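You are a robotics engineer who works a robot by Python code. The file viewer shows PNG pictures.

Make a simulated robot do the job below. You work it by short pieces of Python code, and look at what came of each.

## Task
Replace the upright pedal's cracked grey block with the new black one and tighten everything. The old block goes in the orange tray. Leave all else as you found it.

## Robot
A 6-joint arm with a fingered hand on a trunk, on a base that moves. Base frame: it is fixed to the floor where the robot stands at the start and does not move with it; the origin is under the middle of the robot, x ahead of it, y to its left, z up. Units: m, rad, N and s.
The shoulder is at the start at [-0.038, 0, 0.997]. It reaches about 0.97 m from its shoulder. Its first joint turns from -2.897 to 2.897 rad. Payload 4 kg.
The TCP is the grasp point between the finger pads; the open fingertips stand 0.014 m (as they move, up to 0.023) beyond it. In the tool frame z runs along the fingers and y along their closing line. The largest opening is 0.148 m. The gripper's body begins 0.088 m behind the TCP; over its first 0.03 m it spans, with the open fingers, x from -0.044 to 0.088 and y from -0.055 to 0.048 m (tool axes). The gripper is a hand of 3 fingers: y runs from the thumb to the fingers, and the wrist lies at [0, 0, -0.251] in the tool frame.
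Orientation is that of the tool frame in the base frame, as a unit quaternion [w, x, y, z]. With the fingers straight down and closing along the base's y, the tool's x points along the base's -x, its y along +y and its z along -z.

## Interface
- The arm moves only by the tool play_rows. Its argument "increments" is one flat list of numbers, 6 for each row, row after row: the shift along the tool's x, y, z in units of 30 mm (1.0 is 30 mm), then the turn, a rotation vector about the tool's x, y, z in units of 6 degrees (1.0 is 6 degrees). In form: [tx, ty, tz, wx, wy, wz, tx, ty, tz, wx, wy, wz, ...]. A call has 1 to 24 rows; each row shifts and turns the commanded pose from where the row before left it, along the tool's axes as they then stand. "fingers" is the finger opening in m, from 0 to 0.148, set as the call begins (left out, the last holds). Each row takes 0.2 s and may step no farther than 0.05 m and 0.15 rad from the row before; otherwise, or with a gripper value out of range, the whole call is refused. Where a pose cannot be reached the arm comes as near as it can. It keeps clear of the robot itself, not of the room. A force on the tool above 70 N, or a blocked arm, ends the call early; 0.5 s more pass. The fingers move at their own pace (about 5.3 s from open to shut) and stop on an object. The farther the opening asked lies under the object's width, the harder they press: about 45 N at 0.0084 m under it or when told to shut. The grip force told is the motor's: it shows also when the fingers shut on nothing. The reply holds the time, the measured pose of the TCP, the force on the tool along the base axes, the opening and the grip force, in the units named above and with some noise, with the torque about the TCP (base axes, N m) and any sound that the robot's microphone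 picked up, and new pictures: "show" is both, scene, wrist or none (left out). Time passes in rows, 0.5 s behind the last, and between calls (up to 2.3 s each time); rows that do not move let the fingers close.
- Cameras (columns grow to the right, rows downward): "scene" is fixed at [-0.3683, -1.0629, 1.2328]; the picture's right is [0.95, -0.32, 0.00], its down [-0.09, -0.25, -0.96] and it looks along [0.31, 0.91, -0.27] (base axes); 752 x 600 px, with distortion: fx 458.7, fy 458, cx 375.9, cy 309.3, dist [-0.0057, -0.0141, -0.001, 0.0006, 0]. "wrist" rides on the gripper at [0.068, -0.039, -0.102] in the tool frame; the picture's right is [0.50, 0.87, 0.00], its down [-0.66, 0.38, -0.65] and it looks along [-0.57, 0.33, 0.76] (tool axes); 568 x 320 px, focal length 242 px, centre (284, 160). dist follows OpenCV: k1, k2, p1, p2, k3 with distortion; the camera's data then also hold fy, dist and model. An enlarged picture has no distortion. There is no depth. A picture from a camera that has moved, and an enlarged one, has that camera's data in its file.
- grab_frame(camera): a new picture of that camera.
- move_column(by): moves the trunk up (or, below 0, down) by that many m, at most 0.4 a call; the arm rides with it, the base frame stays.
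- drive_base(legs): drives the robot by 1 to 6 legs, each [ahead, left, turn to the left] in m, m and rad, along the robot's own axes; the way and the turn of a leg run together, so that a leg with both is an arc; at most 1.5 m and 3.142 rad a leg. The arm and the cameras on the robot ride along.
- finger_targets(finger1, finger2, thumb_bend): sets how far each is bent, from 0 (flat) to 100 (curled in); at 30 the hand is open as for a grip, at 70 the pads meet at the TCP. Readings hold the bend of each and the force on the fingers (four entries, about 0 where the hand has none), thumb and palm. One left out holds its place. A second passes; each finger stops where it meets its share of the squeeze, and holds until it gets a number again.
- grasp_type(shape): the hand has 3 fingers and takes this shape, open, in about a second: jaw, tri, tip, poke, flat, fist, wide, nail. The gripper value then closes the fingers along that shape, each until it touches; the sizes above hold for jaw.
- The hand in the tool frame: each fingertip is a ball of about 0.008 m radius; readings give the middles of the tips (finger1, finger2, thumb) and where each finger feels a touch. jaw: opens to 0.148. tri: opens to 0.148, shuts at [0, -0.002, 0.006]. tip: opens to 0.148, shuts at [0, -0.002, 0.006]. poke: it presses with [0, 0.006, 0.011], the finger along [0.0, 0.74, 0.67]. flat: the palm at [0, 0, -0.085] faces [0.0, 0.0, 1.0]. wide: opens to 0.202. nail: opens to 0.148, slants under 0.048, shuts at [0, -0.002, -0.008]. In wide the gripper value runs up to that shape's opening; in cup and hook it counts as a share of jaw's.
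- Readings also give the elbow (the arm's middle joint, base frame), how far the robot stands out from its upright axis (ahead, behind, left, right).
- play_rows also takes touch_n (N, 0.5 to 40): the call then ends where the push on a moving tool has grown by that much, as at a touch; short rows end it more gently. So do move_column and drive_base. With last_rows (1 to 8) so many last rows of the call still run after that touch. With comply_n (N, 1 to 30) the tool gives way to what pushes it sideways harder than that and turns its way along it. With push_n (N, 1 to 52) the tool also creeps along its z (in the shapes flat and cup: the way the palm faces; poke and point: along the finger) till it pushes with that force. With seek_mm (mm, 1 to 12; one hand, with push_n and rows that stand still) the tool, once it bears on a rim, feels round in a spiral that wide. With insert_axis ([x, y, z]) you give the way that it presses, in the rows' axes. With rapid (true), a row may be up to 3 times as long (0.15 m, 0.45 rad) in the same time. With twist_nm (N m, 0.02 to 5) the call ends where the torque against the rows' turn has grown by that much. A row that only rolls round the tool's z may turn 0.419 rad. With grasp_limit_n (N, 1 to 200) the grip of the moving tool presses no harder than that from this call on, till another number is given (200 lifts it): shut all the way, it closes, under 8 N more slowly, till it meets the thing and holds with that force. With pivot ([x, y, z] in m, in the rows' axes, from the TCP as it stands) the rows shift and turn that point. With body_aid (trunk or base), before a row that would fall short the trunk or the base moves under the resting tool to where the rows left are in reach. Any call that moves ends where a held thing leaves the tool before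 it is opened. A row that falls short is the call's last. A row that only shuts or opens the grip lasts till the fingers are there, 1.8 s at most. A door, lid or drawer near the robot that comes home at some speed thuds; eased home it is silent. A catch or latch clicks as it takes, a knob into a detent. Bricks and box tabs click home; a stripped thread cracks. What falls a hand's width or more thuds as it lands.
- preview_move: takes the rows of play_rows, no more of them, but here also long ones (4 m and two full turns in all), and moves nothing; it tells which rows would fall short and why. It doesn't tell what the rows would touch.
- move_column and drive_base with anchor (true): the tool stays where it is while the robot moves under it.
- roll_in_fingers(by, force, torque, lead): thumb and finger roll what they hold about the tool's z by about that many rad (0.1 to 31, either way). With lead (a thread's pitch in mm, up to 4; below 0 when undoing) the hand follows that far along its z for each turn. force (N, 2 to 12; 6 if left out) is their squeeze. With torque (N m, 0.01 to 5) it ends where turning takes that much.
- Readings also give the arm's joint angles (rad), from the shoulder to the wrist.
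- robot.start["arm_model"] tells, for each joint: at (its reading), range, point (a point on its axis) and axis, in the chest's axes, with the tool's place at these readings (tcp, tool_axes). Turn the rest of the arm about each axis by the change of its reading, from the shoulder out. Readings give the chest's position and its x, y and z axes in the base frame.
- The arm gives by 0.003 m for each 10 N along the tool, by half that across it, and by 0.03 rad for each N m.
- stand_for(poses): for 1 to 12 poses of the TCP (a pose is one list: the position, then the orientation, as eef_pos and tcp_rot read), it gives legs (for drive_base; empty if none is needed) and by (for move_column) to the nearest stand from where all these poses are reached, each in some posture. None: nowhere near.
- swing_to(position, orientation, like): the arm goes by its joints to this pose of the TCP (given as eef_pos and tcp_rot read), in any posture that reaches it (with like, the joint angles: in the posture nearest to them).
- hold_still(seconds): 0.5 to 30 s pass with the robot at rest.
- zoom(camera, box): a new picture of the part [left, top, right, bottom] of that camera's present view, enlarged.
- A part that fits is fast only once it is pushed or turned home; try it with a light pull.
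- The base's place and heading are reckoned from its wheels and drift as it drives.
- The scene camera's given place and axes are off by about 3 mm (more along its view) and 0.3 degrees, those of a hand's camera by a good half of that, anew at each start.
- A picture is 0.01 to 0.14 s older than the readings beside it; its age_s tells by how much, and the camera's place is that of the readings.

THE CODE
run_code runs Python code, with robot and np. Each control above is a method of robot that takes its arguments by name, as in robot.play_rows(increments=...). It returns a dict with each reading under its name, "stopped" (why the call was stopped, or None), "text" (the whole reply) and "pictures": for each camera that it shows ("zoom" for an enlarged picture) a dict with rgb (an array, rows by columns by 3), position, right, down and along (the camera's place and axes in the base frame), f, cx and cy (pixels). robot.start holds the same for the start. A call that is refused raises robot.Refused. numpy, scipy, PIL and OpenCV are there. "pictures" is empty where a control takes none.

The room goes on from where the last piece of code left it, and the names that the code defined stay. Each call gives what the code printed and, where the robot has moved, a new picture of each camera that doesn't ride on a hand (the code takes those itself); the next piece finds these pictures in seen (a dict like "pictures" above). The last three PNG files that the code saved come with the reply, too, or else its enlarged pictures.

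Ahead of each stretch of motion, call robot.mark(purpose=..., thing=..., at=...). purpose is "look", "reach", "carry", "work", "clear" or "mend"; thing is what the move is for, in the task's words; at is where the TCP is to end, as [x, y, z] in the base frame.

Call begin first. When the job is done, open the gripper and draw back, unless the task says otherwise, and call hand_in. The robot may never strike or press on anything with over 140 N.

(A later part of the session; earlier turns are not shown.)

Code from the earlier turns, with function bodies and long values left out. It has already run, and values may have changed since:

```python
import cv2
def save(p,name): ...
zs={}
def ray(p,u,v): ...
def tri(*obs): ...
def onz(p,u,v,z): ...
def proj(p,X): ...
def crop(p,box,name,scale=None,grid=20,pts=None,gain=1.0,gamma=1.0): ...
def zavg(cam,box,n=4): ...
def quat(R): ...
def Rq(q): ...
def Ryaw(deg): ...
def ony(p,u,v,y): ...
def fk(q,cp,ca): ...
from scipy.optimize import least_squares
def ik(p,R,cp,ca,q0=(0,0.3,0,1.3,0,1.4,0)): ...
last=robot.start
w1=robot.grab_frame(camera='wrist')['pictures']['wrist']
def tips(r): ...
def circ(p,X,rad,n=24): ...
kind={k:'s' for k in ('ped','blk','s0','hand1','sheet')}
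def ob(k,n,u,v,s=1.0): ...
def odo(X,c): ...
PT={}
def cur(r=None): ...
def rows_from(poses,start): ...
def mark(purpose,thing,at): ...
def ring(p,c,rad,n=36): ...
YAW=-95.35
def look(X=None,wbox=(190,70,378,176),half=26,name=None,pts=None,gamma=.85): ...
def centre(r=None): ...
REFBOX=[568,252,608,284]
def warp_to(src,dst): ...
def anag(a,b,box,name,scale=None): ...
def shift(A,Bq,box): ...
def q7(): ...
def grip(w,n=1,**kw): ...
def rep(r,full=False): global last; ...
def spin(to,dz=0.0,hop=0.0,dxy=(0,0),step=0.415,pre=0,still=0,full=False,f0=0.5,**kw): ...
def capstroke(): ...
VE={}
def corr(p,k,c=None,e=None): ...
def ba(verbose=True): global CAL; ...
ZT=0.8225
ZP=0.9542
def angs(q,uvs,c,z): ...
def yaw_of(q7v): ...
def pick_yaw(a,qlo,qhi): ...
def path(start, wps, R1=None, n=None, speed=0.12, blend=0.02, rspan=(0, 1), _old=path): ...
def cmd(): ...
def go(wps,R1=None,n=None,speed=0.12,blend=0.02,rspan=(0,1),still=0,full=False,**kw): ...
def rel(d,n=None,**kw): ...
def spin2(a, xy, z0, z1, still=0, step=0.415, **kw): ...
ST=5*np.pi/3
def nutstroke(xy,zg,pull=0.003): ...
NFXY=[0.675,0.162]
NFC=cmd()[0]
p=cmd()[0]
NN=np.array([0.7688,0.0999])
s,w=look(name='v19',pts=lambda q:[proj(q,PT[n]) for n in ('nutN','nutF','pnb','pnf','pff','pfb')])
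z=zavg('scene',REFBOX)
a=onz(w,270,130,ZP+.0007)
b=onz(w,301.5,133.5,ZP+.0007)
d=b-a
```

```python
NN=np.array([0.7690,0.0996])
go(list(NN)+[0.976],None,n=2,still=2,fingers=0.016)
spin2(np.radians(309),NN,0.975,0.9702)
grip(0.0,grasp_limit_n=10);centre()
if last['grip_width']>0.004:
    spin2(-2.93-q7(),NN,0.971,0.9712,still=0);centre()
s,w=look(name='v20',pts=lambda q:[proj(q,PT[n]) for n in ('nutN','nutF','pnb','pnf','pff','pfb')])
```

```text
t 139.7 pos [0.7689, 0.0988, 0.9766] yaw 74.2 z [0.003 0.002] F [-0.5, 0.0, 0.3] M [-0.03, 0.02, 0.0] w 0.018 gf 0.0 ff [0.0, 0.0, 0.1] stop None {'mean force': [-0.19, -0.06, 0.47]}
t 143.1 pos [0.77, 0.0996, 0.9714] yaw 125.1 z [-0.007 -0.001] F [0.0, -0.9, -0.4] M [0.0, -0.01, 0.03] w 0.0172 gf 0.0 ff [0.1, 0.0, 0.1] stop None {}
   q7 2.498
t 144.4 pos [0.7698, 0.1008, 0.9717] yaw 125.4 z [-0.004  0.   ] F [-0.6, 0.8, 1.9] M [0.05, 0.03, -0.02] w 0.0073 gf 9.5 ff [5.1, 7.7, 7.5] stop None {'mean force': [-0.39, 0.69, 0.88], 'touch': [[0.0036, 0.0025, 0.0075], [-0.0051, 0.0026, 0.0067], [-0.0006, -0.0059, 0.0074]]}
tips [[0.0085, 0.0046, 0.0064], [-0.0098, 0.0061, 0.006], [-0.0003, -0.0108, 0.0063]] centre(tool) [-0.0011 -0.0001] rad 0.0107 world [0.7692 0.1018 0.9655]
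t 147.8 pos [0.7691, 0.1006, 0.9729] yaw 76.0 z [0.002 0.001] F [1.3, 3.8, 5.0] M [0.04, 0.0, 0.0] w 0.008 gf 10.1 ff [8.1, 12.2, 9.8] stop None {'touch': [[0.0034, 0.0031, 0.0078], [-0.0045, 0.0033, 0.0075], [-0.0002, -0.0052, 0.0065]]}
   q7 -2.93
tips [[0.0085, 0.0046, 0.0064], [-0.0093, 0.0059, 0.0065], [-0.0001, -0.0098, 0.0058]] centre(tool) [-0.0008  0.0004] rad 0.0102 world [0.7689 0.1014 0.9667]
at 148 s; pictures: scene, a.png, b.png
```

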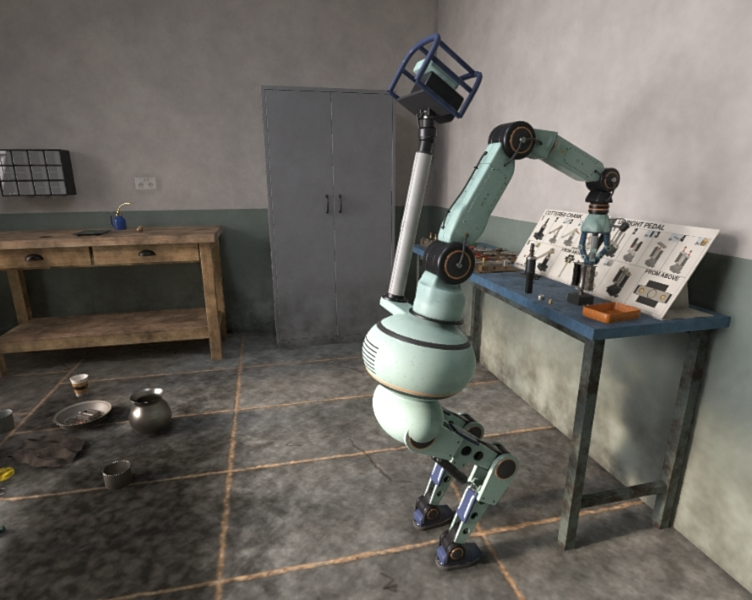

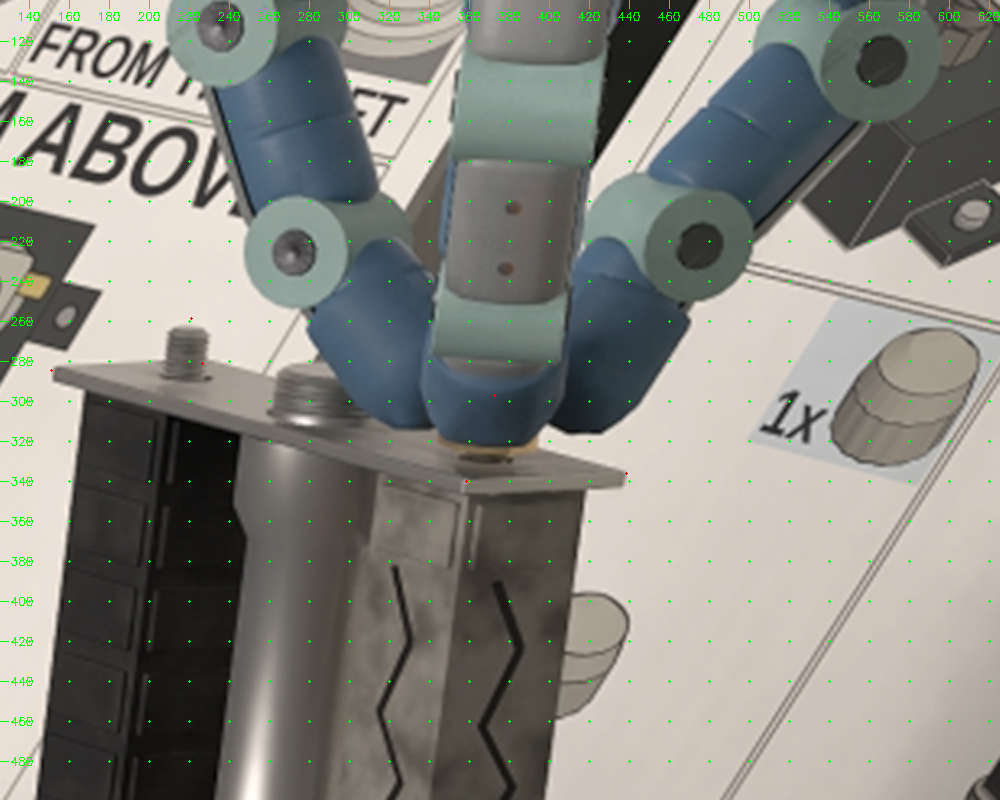

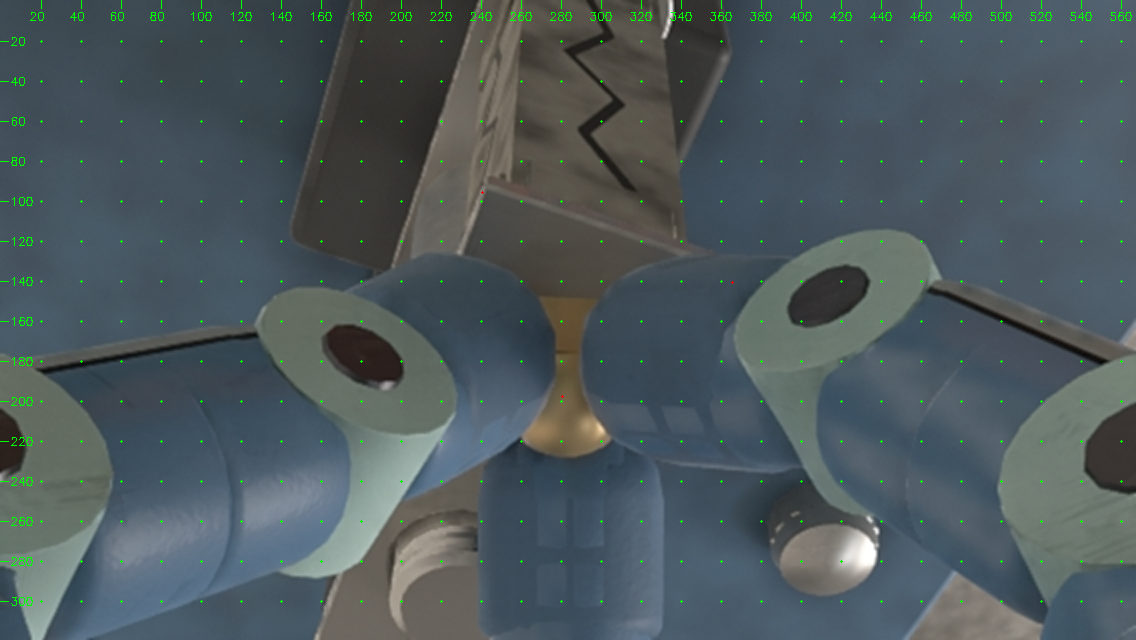

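```python
NN=np.array([0.7691,0.1003])
nutstroke(NN,0.970,pull=0.0)
if last['stopped'] is None and last['grip_width']>0.004:
    nutstroke(NN,0.9703,pull=0.0018)
s,w=look(name='v21',pts=lambda q:[proj(q,PT[n]) for n in ('nutN','nutF','pnb','pnf','pff','pfb')])
z=zavg('scene',REFBOX);crop(z,(130,80,530,320),'a.png',scale=2)
```

```text
t 149.6 pos [0.7691, 0.1008, 0.9733] yaw 76.0 z [ 0.003 -0.   ] F [-0.7, -0.4, 0.4] M [0.02, -0.01, 0.02] w 0.0126 gf 0.1 ff [0.0, 0.1, 0.0] stop None {'mean force': [-0.03, 0.43, 0.63]}
t 152.7 pos [0.7692, 0.1003, 0.9718] yaw 136.0 z [-0.002  0.001] F [-0.1, -0.5, 0.6] M [0.01, 0.01, -0.03] w 0.015 gf 0.0 ff [0.1, 0.0, 0.0] stop None {}
   q7 2.314
t 153.8 pos [0.77, 0.1006, 0.9696] yaw 136.1 z [-0.001 -0.002] F [1.1, -1.0, 0.6] M [-0.06, 0.0, 0.02] w 0.006 gf 9.7 ff [9.8, 9.2, 9.5] stop None {'mean force': [0.16, 0.03, 0.31], 'touch': [[0.0051, 0.0034, 0.0064], [-0.0038, 0.0033, 0.0055], [0.0002, -0.0056, 0.0061]]}
tips [[0.0095, 0.0064, 0.0062], [-0.0084, 0.0053, 0.0062], [0.0001, -0.0109, 0.0062]] centre(tool) [ 0.0009 -0.0001] rad 0.0108 world [0.7708 0.1001 0.9634]
t 157.6 pos [0.7692, 0.1001, 0.9704] yaw 76.1 z [-0.003  0.   ] F [0.5, 2.3, 0.5] M [-0.01, -0.05, 0.0] w 0.0052 gf 6.4 ff [6.9, 7.7, 6.0] stop None {'mean force': [0.26, 1.52, 0.42], 'touch': [[0.0051, 0.0033, 0.0063], [-0.0039, 0.0031, 0.0064], [0.0002, -0.0063, 0.006]]}
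   q7 -2.927
tips [[0.0094, 0.0054, 0.0061], [-0.0091, 0.006, 0.0058], [0.0001, -0.0109, 0.0062]] centre(tool) [-0. -0.] rad 0.0109 world [0.7692 0.1001 0.9644]
t 158.6 pos [0.77, 0.0988, 0.9705] yaw 76.1 z [-0.003  0.   ] F [0.5, -0.7, 0.4] M [-0.01, 0.01, -0.01] w 0.0134 gf 0.1 ff [0.1, 0.0, 0.0] stop None {'mean force': [0.23, 1.34, 0.42]}
t 161.9 pos [0.769, 0.1009, 0.9713] yaw 136.1 z [-0.     0.004] F [-0.9, -1.1, 0.8] M [-0.01, 0.01, 0.01] w 0.0137 gf 0.1 ff [1.0, 0.0, 0.0] stop None {'touch': [[0.0138, 0.0046, 0.0162], None, None]}
   q7 2.306
t 162.9 pos [0.7686, 0.1008, 0.971] yaw 136.4 z [-0.004  0.006] F [-1.3, 0.0, 1.1] M [0.02, 0.12, 0.05] w 0.0064 gf 10.0 ff [9.3, 10.6, 8.8] stop None {'mean force': [-0.8, -0.47, 1.61], 'touch': [[0.0049, 0.0034, 0.0056], [-0.0127, 0.0023, 0.0155], [0.0, -0.0068, 0.0061]]}
tips [[0.0105, 0.0049, 0.0057], [-0.011, 0.007, 0.0064], [0.0002, -0.0117, 0.0072]] centre(tool) [-0.0008  0.0004] rad 0.0122 world [0.7677 0.1011 0.9646]
t 166.8 pos [0.7716, 0.0994, 0.9708] yaw 76.4 z [ 0.003 -0.   ] F [2.4, -1.4, -1.8] M [0.01, 0.0, 0.0] w 0.0056 gf 9.6 ff [10.0, 6.1, 8.3] stop None {'mean force': [2.84, -0.85, -1.94], 'touch': [[0.0048, 0.0015, 0.0057], [-0.005, -0.0029, 0.0058], [-0.0003, -0.0042, 0.0051]]}
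   q7 -2.934
tips [[0.0105, 0.0049, 0.0057], [-0.0091, -0.0061, 0.003], [-0.0004, -0.0108, 0.0049]] centre(tool) [0.0001 0.0005] rad 0.0113 world [0.7711 0.0994 0.9663]
at 167 s; pictures: scene, b.png, a.png
```

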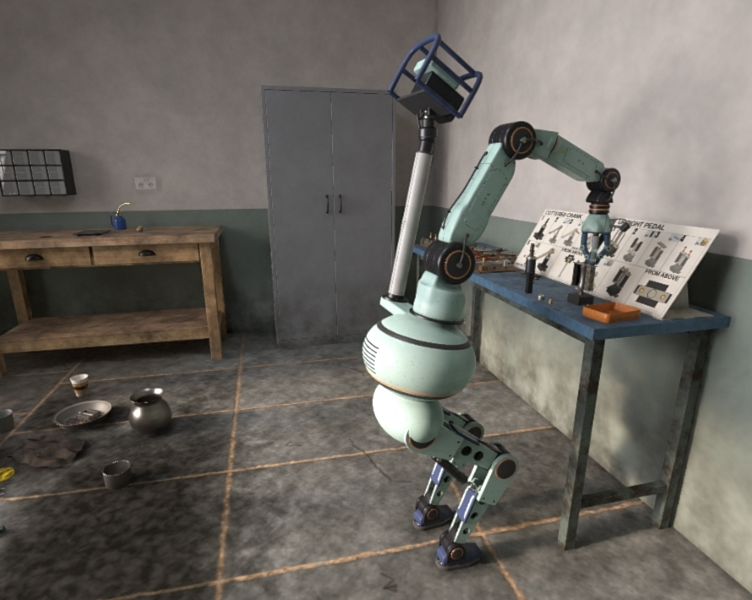

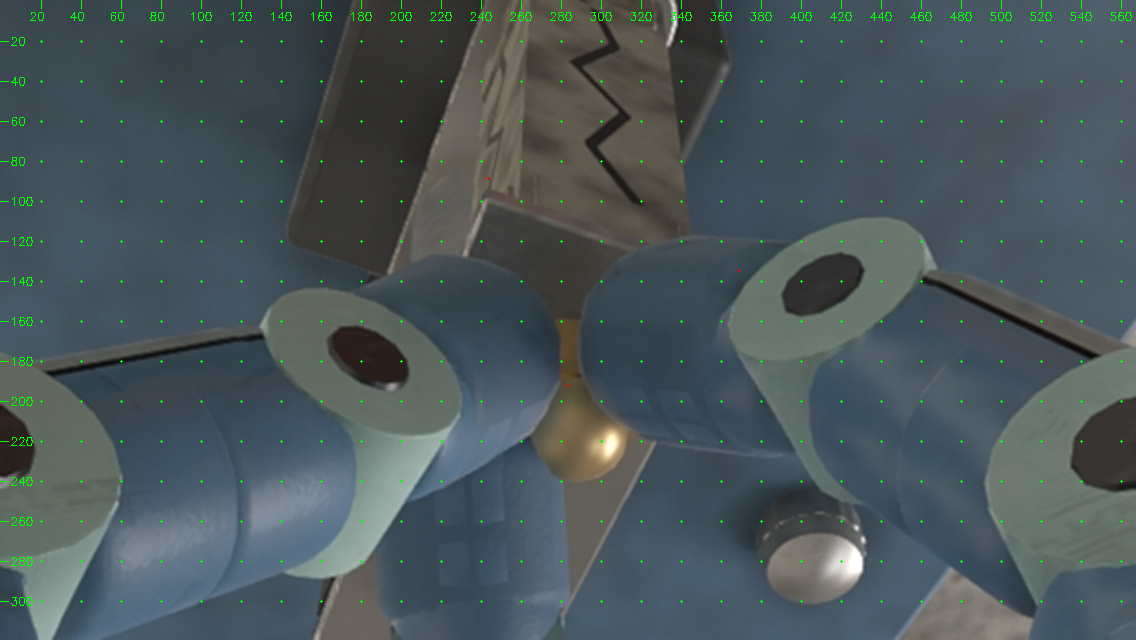

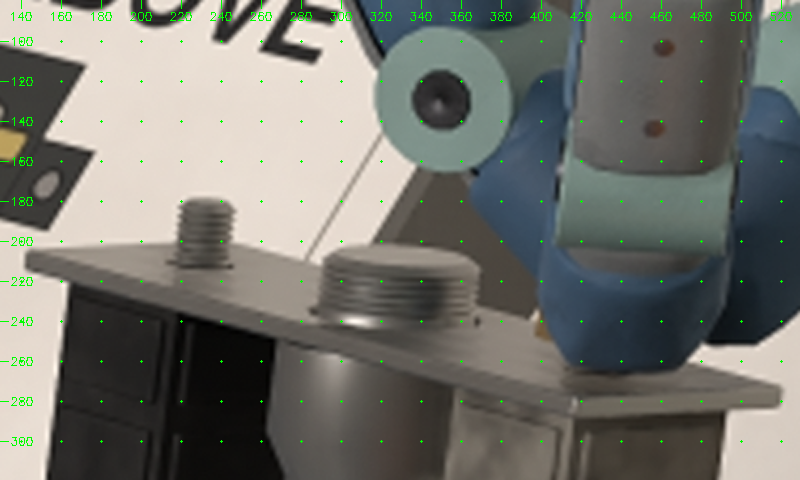

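```python
def nutstroke(xy,zg,pull=0.003):
    grip(0.016)
    spin2(ST,xy,max(zg+0.003,0.975),zg)
    grip(0.0,grasp_limit_n=10);centre()
    spin2(-ST,xy,zg+0.001,zg+0.001+pull,still=3);centre()
nutstroke(NN,0.9718,pull=0.0018)
s,w=look(name='v22',pts=lambda q:[proj(q,PT[n]) for n in ('nutN','nutF','pnb','pnf','pff','pfb')])
z=zavg('scene',REFBOX);crop(z,(130,80,530,320),'a.png',scale=2)
```

```text
t 168.1 pos [0.7698, 0.0995, 0.9723] yaw 76.0 z [0. 0.] F [-0.8, -0.3, 0.4] M [0.0, 0.03, -0.01] w 0.0157 gf 0.1 ff [0.1, 0.1, 0.0] stop None {'mean force': [1.28, -0.51, -0.54]}
t 171.3 pos [0.7696, 0.1004, 0.972] yaw 136.0 z [-0.001  0.003] F [0.5, -0.3, -0.7] M [0.01, -0.01, 0.01] w 0.0164 gf 0.1 ff [0.0, 0.0, 0.1] stop None {}
   q7 2.306
t 172.4 pos [0.7694, 0.1003, 0.9715] yaw 136.2 z [-0.001  0.003] F [-0.4, -0.5, -0.1] M [0.02, 0.0, 0.01] w 0.0082 gf 9.5 ff [8.4, 8.6, 7.9] stop None {'mean force': [-0.02, -0.28, 0.04], 'touch': [[0.0049, 0.0024, 0.0065], [-0.0046, 0.0033, 0.0066], [0.0001, -0.0063, 0.0043]]}
tips [[0.0087, 0.0049, 0.006], [-0.009, 0.0049, 0.0062], [-0.0001, -0.0116, 0.0046]] centre(tool) [-0.0002 -0.001 ] rad 0.0106 world [0.77   0.1011 0.9659]
t 175.9 pos [0.769, 0.1006, 0.9734] yaw 75.9 z [-0.003 -0.002] F [0.9, 0.7, 0.1] M [-0.02, 0.0, 0.0] w 0.0081 gf 10.2 ff [9.0, 8.5, 9.1] stop None {'mean force': [0.04, 0.11, 0.0], 'touch': [[0.0052, 0.0018, 0.0064], [-0.0033, 0.0032, 0.0048], [-0.0001, -0.0062, 0.0051]]}
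   q7 -2.923
tips [[0.0087, 0.0049, 0.006], [-0.0092, 0.006, 0.0061], [0.001, -0.0116, 0.0046]] centre(tool) [-0.0006 -0.0008] rad 0.0109 world [0.7699 0.101  0.9678]
at 176 s; pictures: scene, b.png, a.png
```

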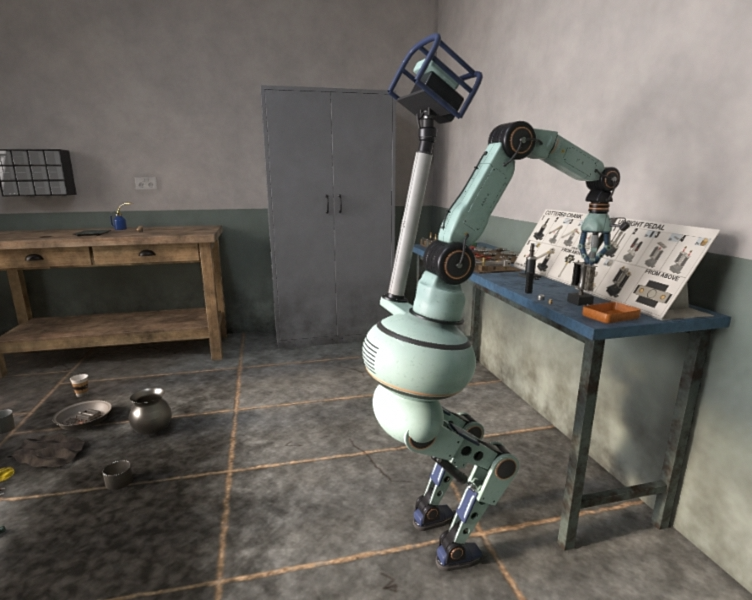

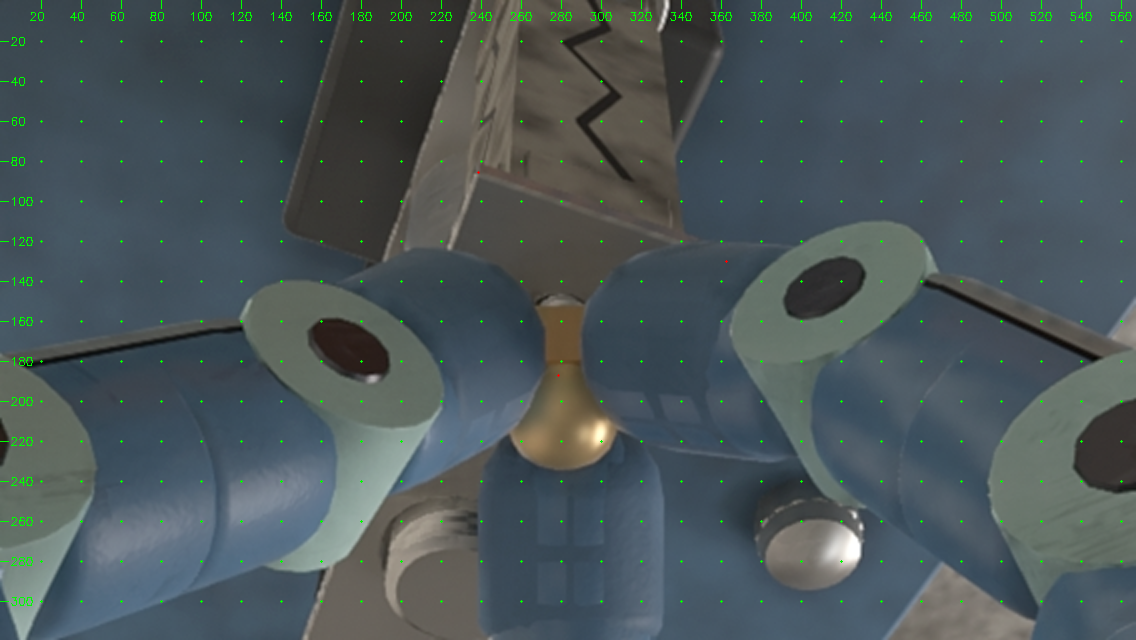

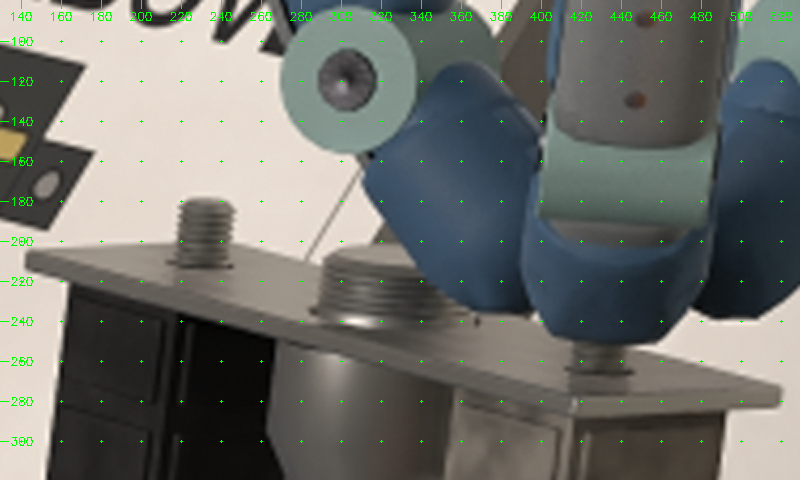

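```python
NNXY=[0.669,0.110]
mark('carry',"the near brass nut",NNXY+[ZT+0.012])
r=rel([0,0,0.010],n=3,touch_n=4)
if r['stopped'] is None and r['grip_width']>0.005 and r['grip_force']>3:
    r=go([list(NN)+[1.005],[0.685,0.109,1.005],NNXY+[0.95],NNXY+[ZT+0.021]],-70.,n=19,blend=0.03)
    if r['stopped'] is None:
        r=go(NNXY+[ZT+0.009],-70.,n=6,touch_n=2)
z=zavg('scene',REFBOX);zs['rods']=z;crop(z,(130,80,530,320),'c.png',scale=2)
s,w=look(name='v23');print(tips(last))
```

```text
t 176.8 pos [0.7687, 0.0999, 0.9856] yaw 75.8 z [-0.003 -0.002] F [0.0, 1.1, 0.1] M [0.02, 0.0, 0.0] w 0.0081 gf 9.9 ff [8.8, 8.4, 9.1] stop None {'touch': [[0.005, 0.0019, 0.0055], [-0.0043, 0.0037, 0.0065], [-0.0001, -0.0058, 0.0049]]}
t 180.9 pos [0.6695, 0.1095, 0.8429] yaw -69.9 z [0. 0.] F [-0.6, 0.0, -0.9] M [0.01, 0.0, 0.0] w 0.0081 gf 10.1 ff [8.9, 9.0, 8.8] stop None {'touch': [[0.0054, 0.003, 0.0059], [-0.0038, 0.0023, 0.006], [-0.0003, -0.0052, 0.005]]}
t 182.7 pos [0.6686, 0.1099, 0.8345] yaw -69.6 z [ 0.    -0.003] F [0.8, -0.8, -0.8] M [-0.01, 0.02, 0.05] w 0.0082 gf 9.6 ff [9.5, 9.2, 9.1] stop stopped in row 6: the force on the tool changed by as much as was asked; the commanded pose now lies on the row's line, as far along as the tool got {'touch': [[0.0047, 0.0032, 0.0066], [-0.0039, 0.0021, 0.0069], [0.0001, -0.0065, 0.006]], 'stopped in row 6': "the force on the tool changed by as much as was asked; the commanded pose now lies on the row's line, as far along as the tool got"}
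[[0.6702 0.1197 0.8285]
 [0.6766 0.103  0.8286]
 [0.6574 0.1068 0.8299]]
at 183 s; pictures: scene, c.png, a.png, b.png
```

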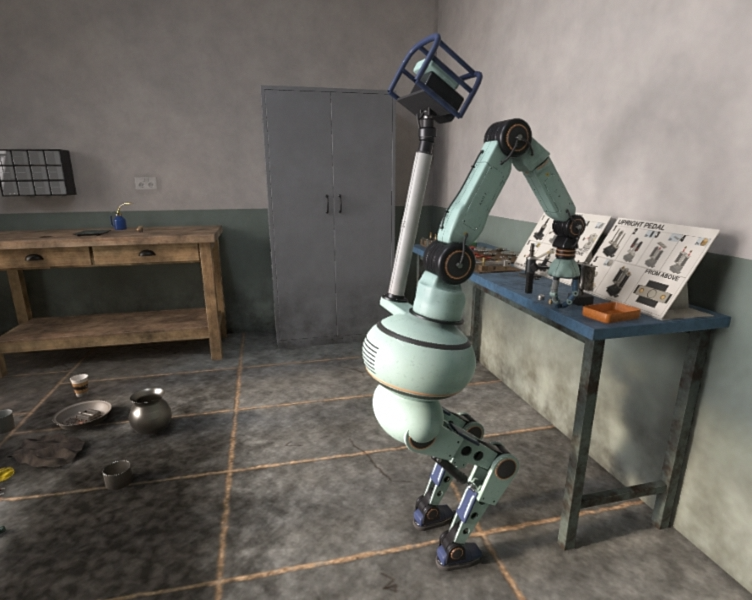

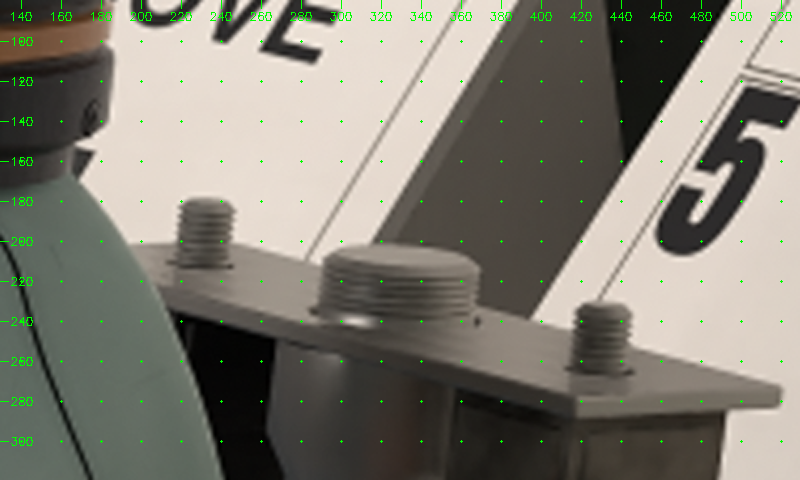

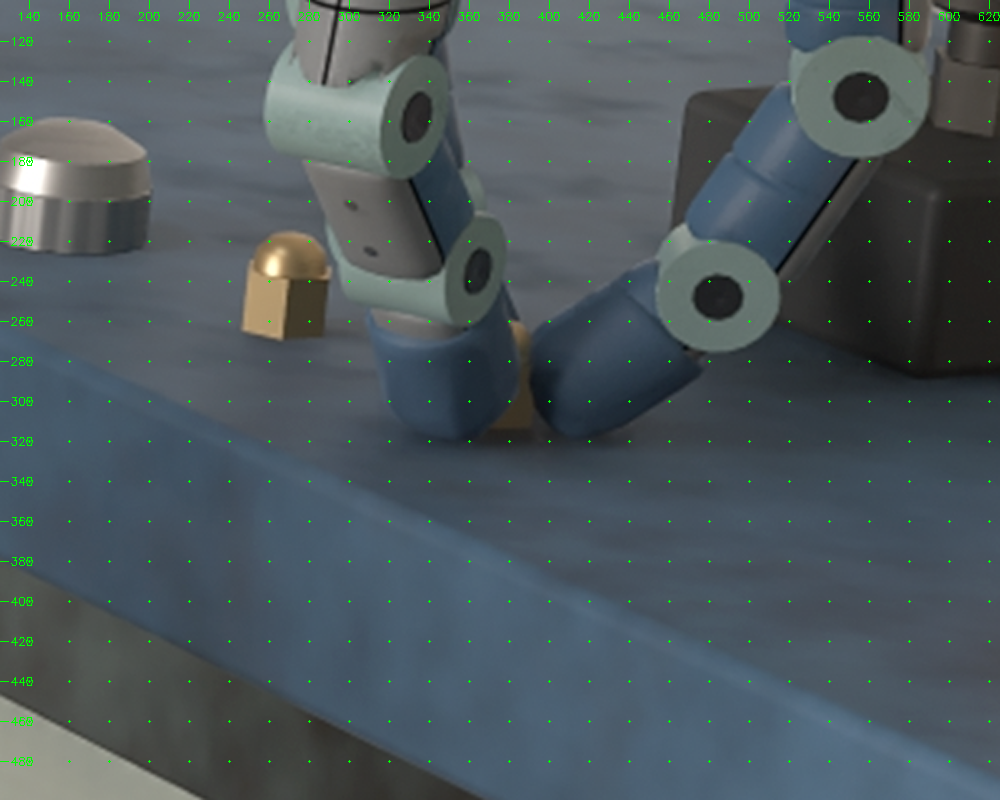

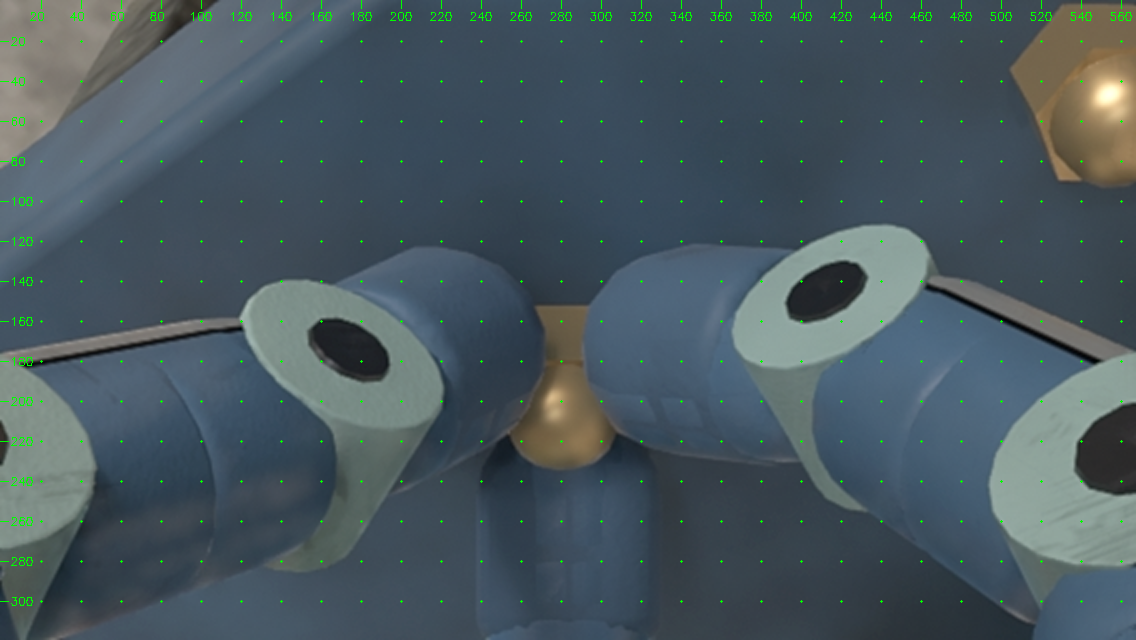

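```python
NNW=centre();NNC=cmd()[0];print(NNC)
mark('clear',"the near brass nut",NNXY+[0.87])
grip(0.017)
p=cmd()[0]
r=go([p[0],p[1],0.868],-72.,n=3,rspan=(0.34,1))
zs['nnw']=zavg('wrist',(190,40,378,146));kind['nnw']='w';crop(zs['nnw'],(0,0,568,320),'c.png',scale=2)
C=np.array([0.772,0.133]);UA=np.array([np.cos(np.radians(84.65)),np.sin(np.radians(84.65))]);UB=np.array([UA[1],-UA[0]])
PG=C+UB*0.0063
mark('reach',"the pedal's top plate",list(PG)+[0.9585])
r=go([[0.672,0.11,1.01],list(PG)+[1.01],list(PG)+[0.985]],YAW,n=13,blend=0.03,fingers=0.052)
s,w=look(name='v24',wbox=(150,35,418,186),pts=lambda q:[proj(q,PT[n]) for n in ('nutN','nutF','pnb','pnf','pff','pfb')]);print(last['fingertips'])
```

```text
tips [[0.0087, 0.0049, 0.006], [-0.0092, 0.0051, 0.0059], [0.001, -0.0116, 0.0046]] centre(tool) [-0.0003 -0.0009] rad 0.0107 world [0.6678 0.1093 0.829 ]
[0.6688 0.1099 0.8347]
t 183.6 pos [0.6685, 0.1099, 0.8346] yaw -69.6 z [ 0.    -0.003] F [-0.9, 0.4, 0.4] M [-0.01, 0.01, 0.01] w 0.0149 gf 0.0 ff [0.3, 0.2, 0.0] stop None {'mean force': [-0.37, -0.07, 0.52]}
t 184.6 pos [0.6689, 0.1102, 0.868] yaw -71.8 z [ 0.    -0.003] F [0.8, -0.1, -0.2] M [-0.01, -0.01, -0.02] w 0.0178 gf 0.0 ff [0.0, 0.0, 0.0] stop None {}
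t 187.7 pos [0.7793, 0.1322, 0.9859] yaw -95.5 z [-0.    -0.003] F [-0.7, 0.5, 0.5] M [0.02, 0.0, 0.02] w 0.0524 gf 0.1 ff [0.0, 0.0, 0.1] stop None {}
[[0.0287, 0.0164, 0.0059], [-0.0295, 0.0172, 0.0061], [0.0001, -0.0336, 0.0064]]
at 188 s; pictures: scene, c.png, a.png, b.png
```

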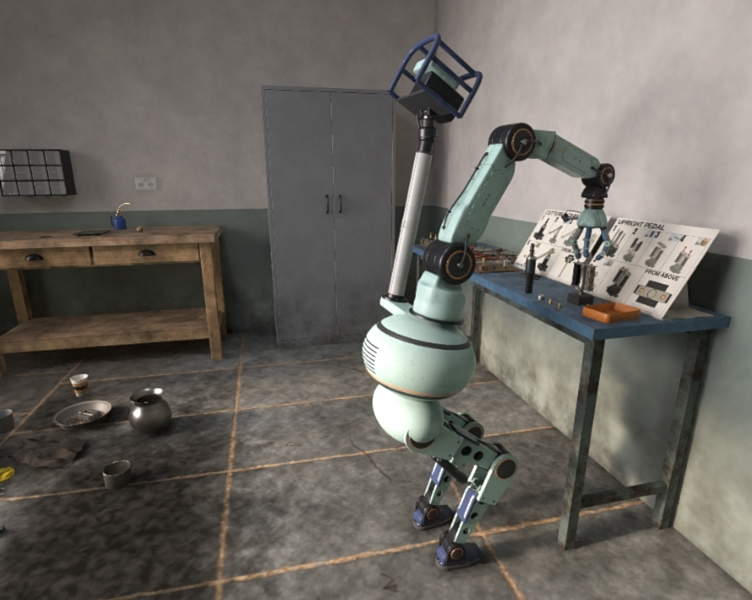

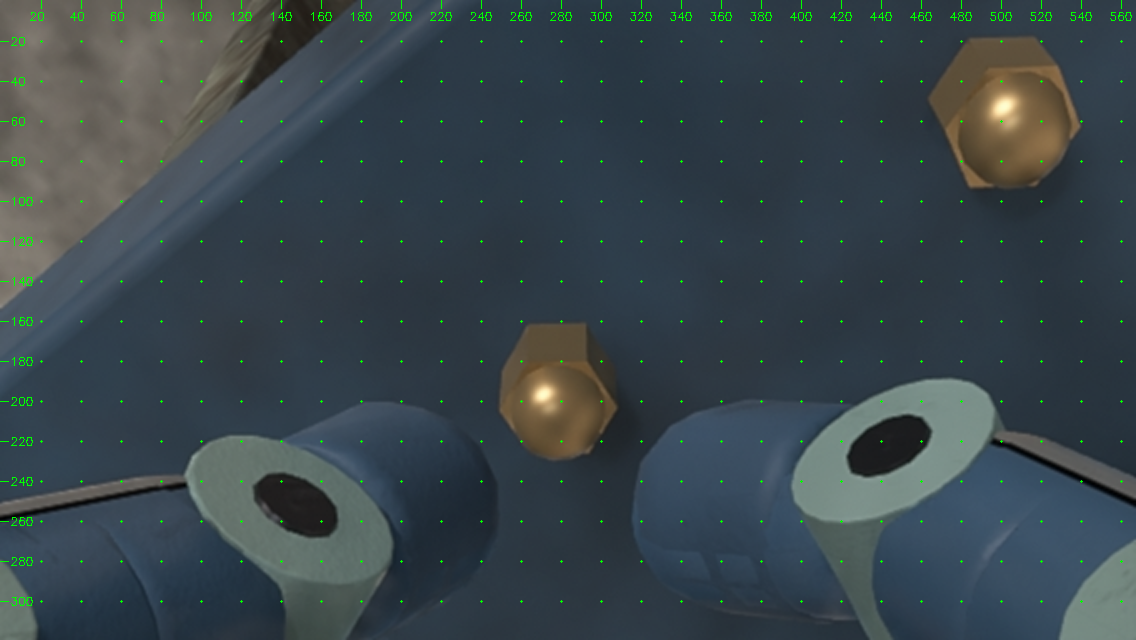

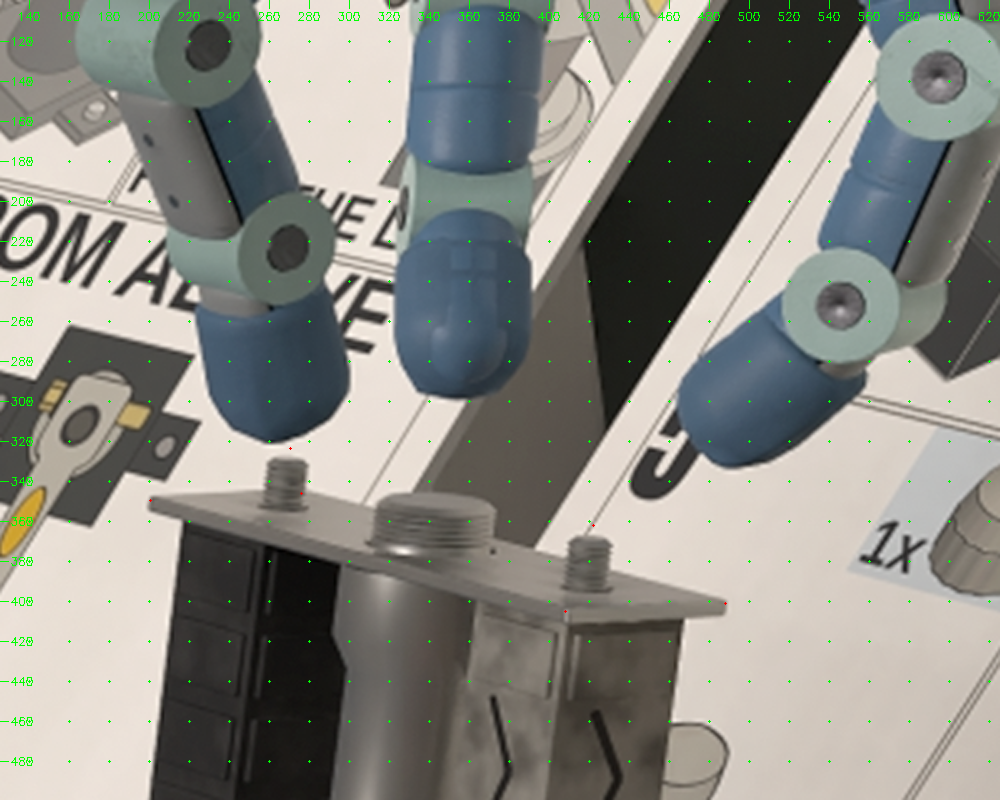

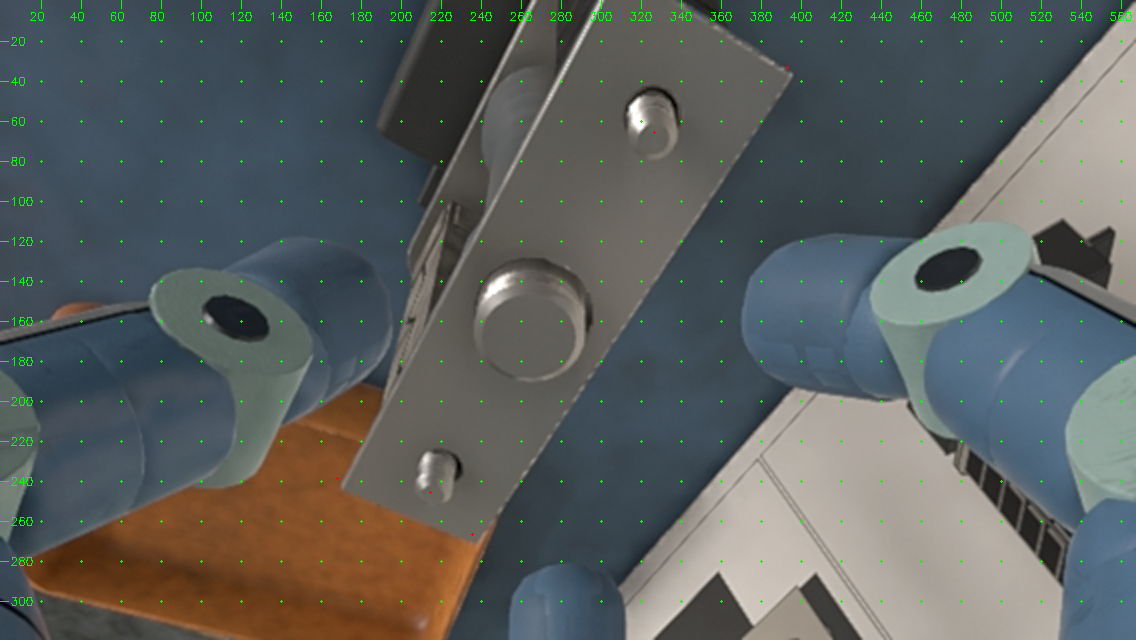

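```python
r=go(list(PG)+[0.9585],YAW,n=4,touch_n=4)
if r['stopped'] is None:
    grip(0.030,grasp_limit_n=8);centre()
s,w=look(name='v25',wbox=(130,50,438,223),pts=lambda q:[proj(q,PT[n]) for n in ('pnb','pnf','pff','pfb')]);print(last['fingertips'])
```

```text
t 189.1 pos [0.7787, 0.1329, 0.9585] yaw -95.5 z [-0.    -0.003] F [0.1, -0.1, 0.3] M [0.02, 0.01, 0.01] w 0.0524 gf 0.0 ff [0.0, 0.0, 0.0] stop None {}
t 190.6 pos [0.7789, 0.1328, 0.9583] yaw -95.5 z [ 0.001 -0.001] F [0.6, 0.0, -0.2] M [0.03, 0.01, -0.01] w 0.0347 gf 8.4 ff [4.8, 4.1, 7.8] stop None {'mean force': [0.25, 0.0, 0.05], 'touch': [[0.0163, 0.0054, 0.004], [-0.0176, 0.0062, 0.0044], [-0.0001, -0.0201, 0.0055]]}
tips [[0.0161, 0.0123, 0.0037], [-0.0169, 0.0124, 0.0043], [-0.0003, -0.0248, 0.0059]] centre(tool) [-0.0004 -0.0026] rad 0.0222 world [0.7763 0.1326 0.9537]
[[0.0161, 0.0123, 0.0037], [-0.0169, 0.0124, 0.0043], [-0.0003, -0.0248, 0.0059]]
at 191 s; pictures: scene, a.png, b.png
```

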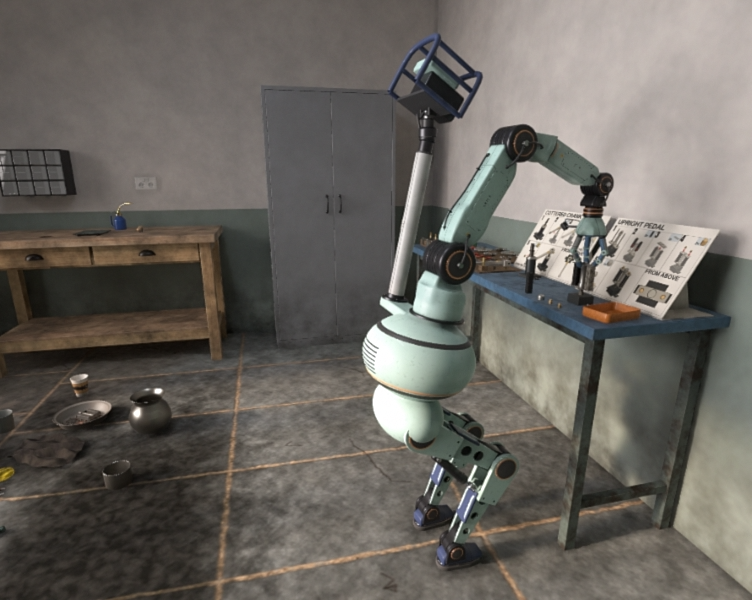

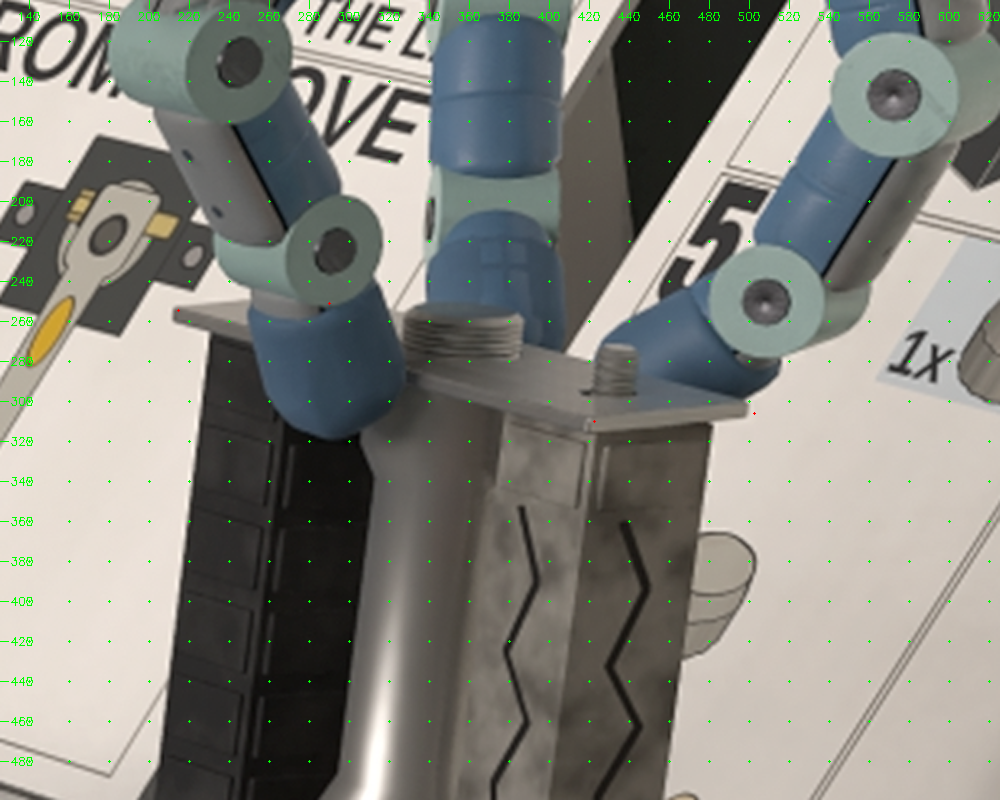

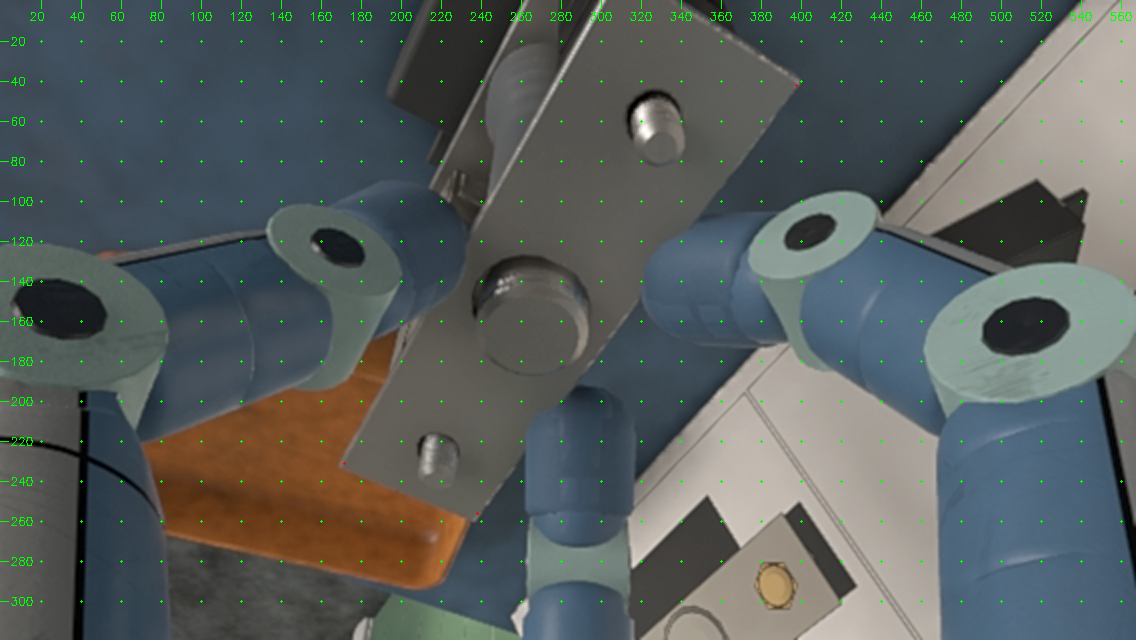

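```python
mark('carry',"the pedal's top plate",[0.805,-0.064,0.857])
PGC=cmd()[0];print(PGC)
r=rel([0,0,0.016],n=5,touch_n=4);centre()
s,w=look(name='v26',wbox=(130,50,438,223))
W1=corr(w1,'w',e=VE['w1'])
print('sheet base',onz(W1,163,110,ZT),onz(W1,330,197,ZT))
sc=corr(robot.start['pictures']['scene'],'s')
b=onz(W1,163,110,ZT);b2=onz(W1,330,197,ZT);u=(b2-b)/np.linalg.norm(b2-b)
o,d=ray(sc,719,229);t=((b-o)@u)/(d@u);print('sheet top right',o+t*d)
def rrect(c,ang,a,b,rad,z):
    out=[]
    for k,(sx,sy) in enumerate([(1,1),(-1,1),(-1,-1),(1,-1)]):
        for t in np.linspace(0,np.pi/2,6)+k*np.pi/2: out.append([sx*(a-rad)+rad*np.cos(t),sy*(b-rad)+rad*np.sin(t)])
    out=np.array(out);out=np.concatenate([np.linspace(out[i],out[(i+1)%24],10 if i%6==5 else 1,endpoint=False) for i in range(24)])
    Rm=np.array([[np.cos(ang),-np.sin(ang)],[np.sin(ang),np.cos(ang)]]);xy=out@Rm.T+c
    return np.c_[xy,np.full(len(xy),z)]
def traymask(p):
    im=p['rgb'].astype(int);m=((im[...,0]-im[...,2])>25)&((im[...,0]-im[...,1])>18)
    n,lab,st,_=cv2.connectedComponentsWithStats(m.astype(np.uint8));k=1+np.argmax(st[1:,4]);return (lab==k).astype(np.uint8)
zs['trs']=zavg('scene',[578,285,645,339]);views=[corr(zs['w1t'],'w',e=VE['w1']),corr(zs['trs'],'s'),corr(zs['w0'],'w0')]
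dirs=np.array([[np.cos(t),np.sin(t)] for t in np.linspace(0,2*np.pi,72,endpoint=False)])
sup=[(np.argwhere(traymask(v))[:,::-1]@dirs.T).max(0)+0.3 for v in views]
def f(x):
    P=np.r_[rrect(x[:2],x[2],x[3],x[4],x[5],x[6]),rrect(x[:2],x[2],x[3]-x[7],x[4]-x[7],x[5],ZT+0.001)]
    return np.concatenate([(np.array([proj(v,X) for X in P])@dirs.T).max(0)-sp for v,sp in zip(views,sup)])
sol=least_squares(f,[0.742,-0.029,0.09,0.07,0.05,0.012,0.85,0.002],x_scale=0.001,loss='soft_l1');TR=sol.x;print(TR,np.degrees(TR[2]),np.sqrt(np.mean(sol.fun**2)))
crop(views[0],(120,0,440,320),'c.png',scale=2,pts=[proj(views[0],X) for X in rrect(TR[:2],*TR[2:7])])
```

```text
[0.7777 0.1321 0.9588]
t 192.0 pos [0.7787, 0.1329, 0.9753] yaw -95.5 z [ 0.001 -0.001] F [0.2, 0.5, -0.3] M [-0.01, 0.01, 0.01] w 0.0336 gf 8.7 ff [5.2, 4.5, 9.7] stop None {'touch': [[0.0163, 0.0053, 0.0056], [-0.0178, 0.0053, 0.0047], [0.0001, -0.0211, 0.0057]]}
tips [[0.0171, 0.0101, 0.0057], [-0.0178, 0.0113, 0.0051], [0.0014, -0.0271, 0.0063]] centre(tool) [-0.0009 -0.0042] rad 0.023 world [0.7744 0.1324 0.9696]
sheet base [ 0.8624 -0.107   0.8225] [0.9022 0.3096 0.8225]
sheet top right [ 0.9984 -0.12    1.0854]
[ 0.7415 -0.0286  0.0838  0.0708  0.0504  0.0138  0.8495  0.0009] 4.803132683005942 1.941497227900115
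at 192 s; pictures: scene, a.png, b.png, c.png
```

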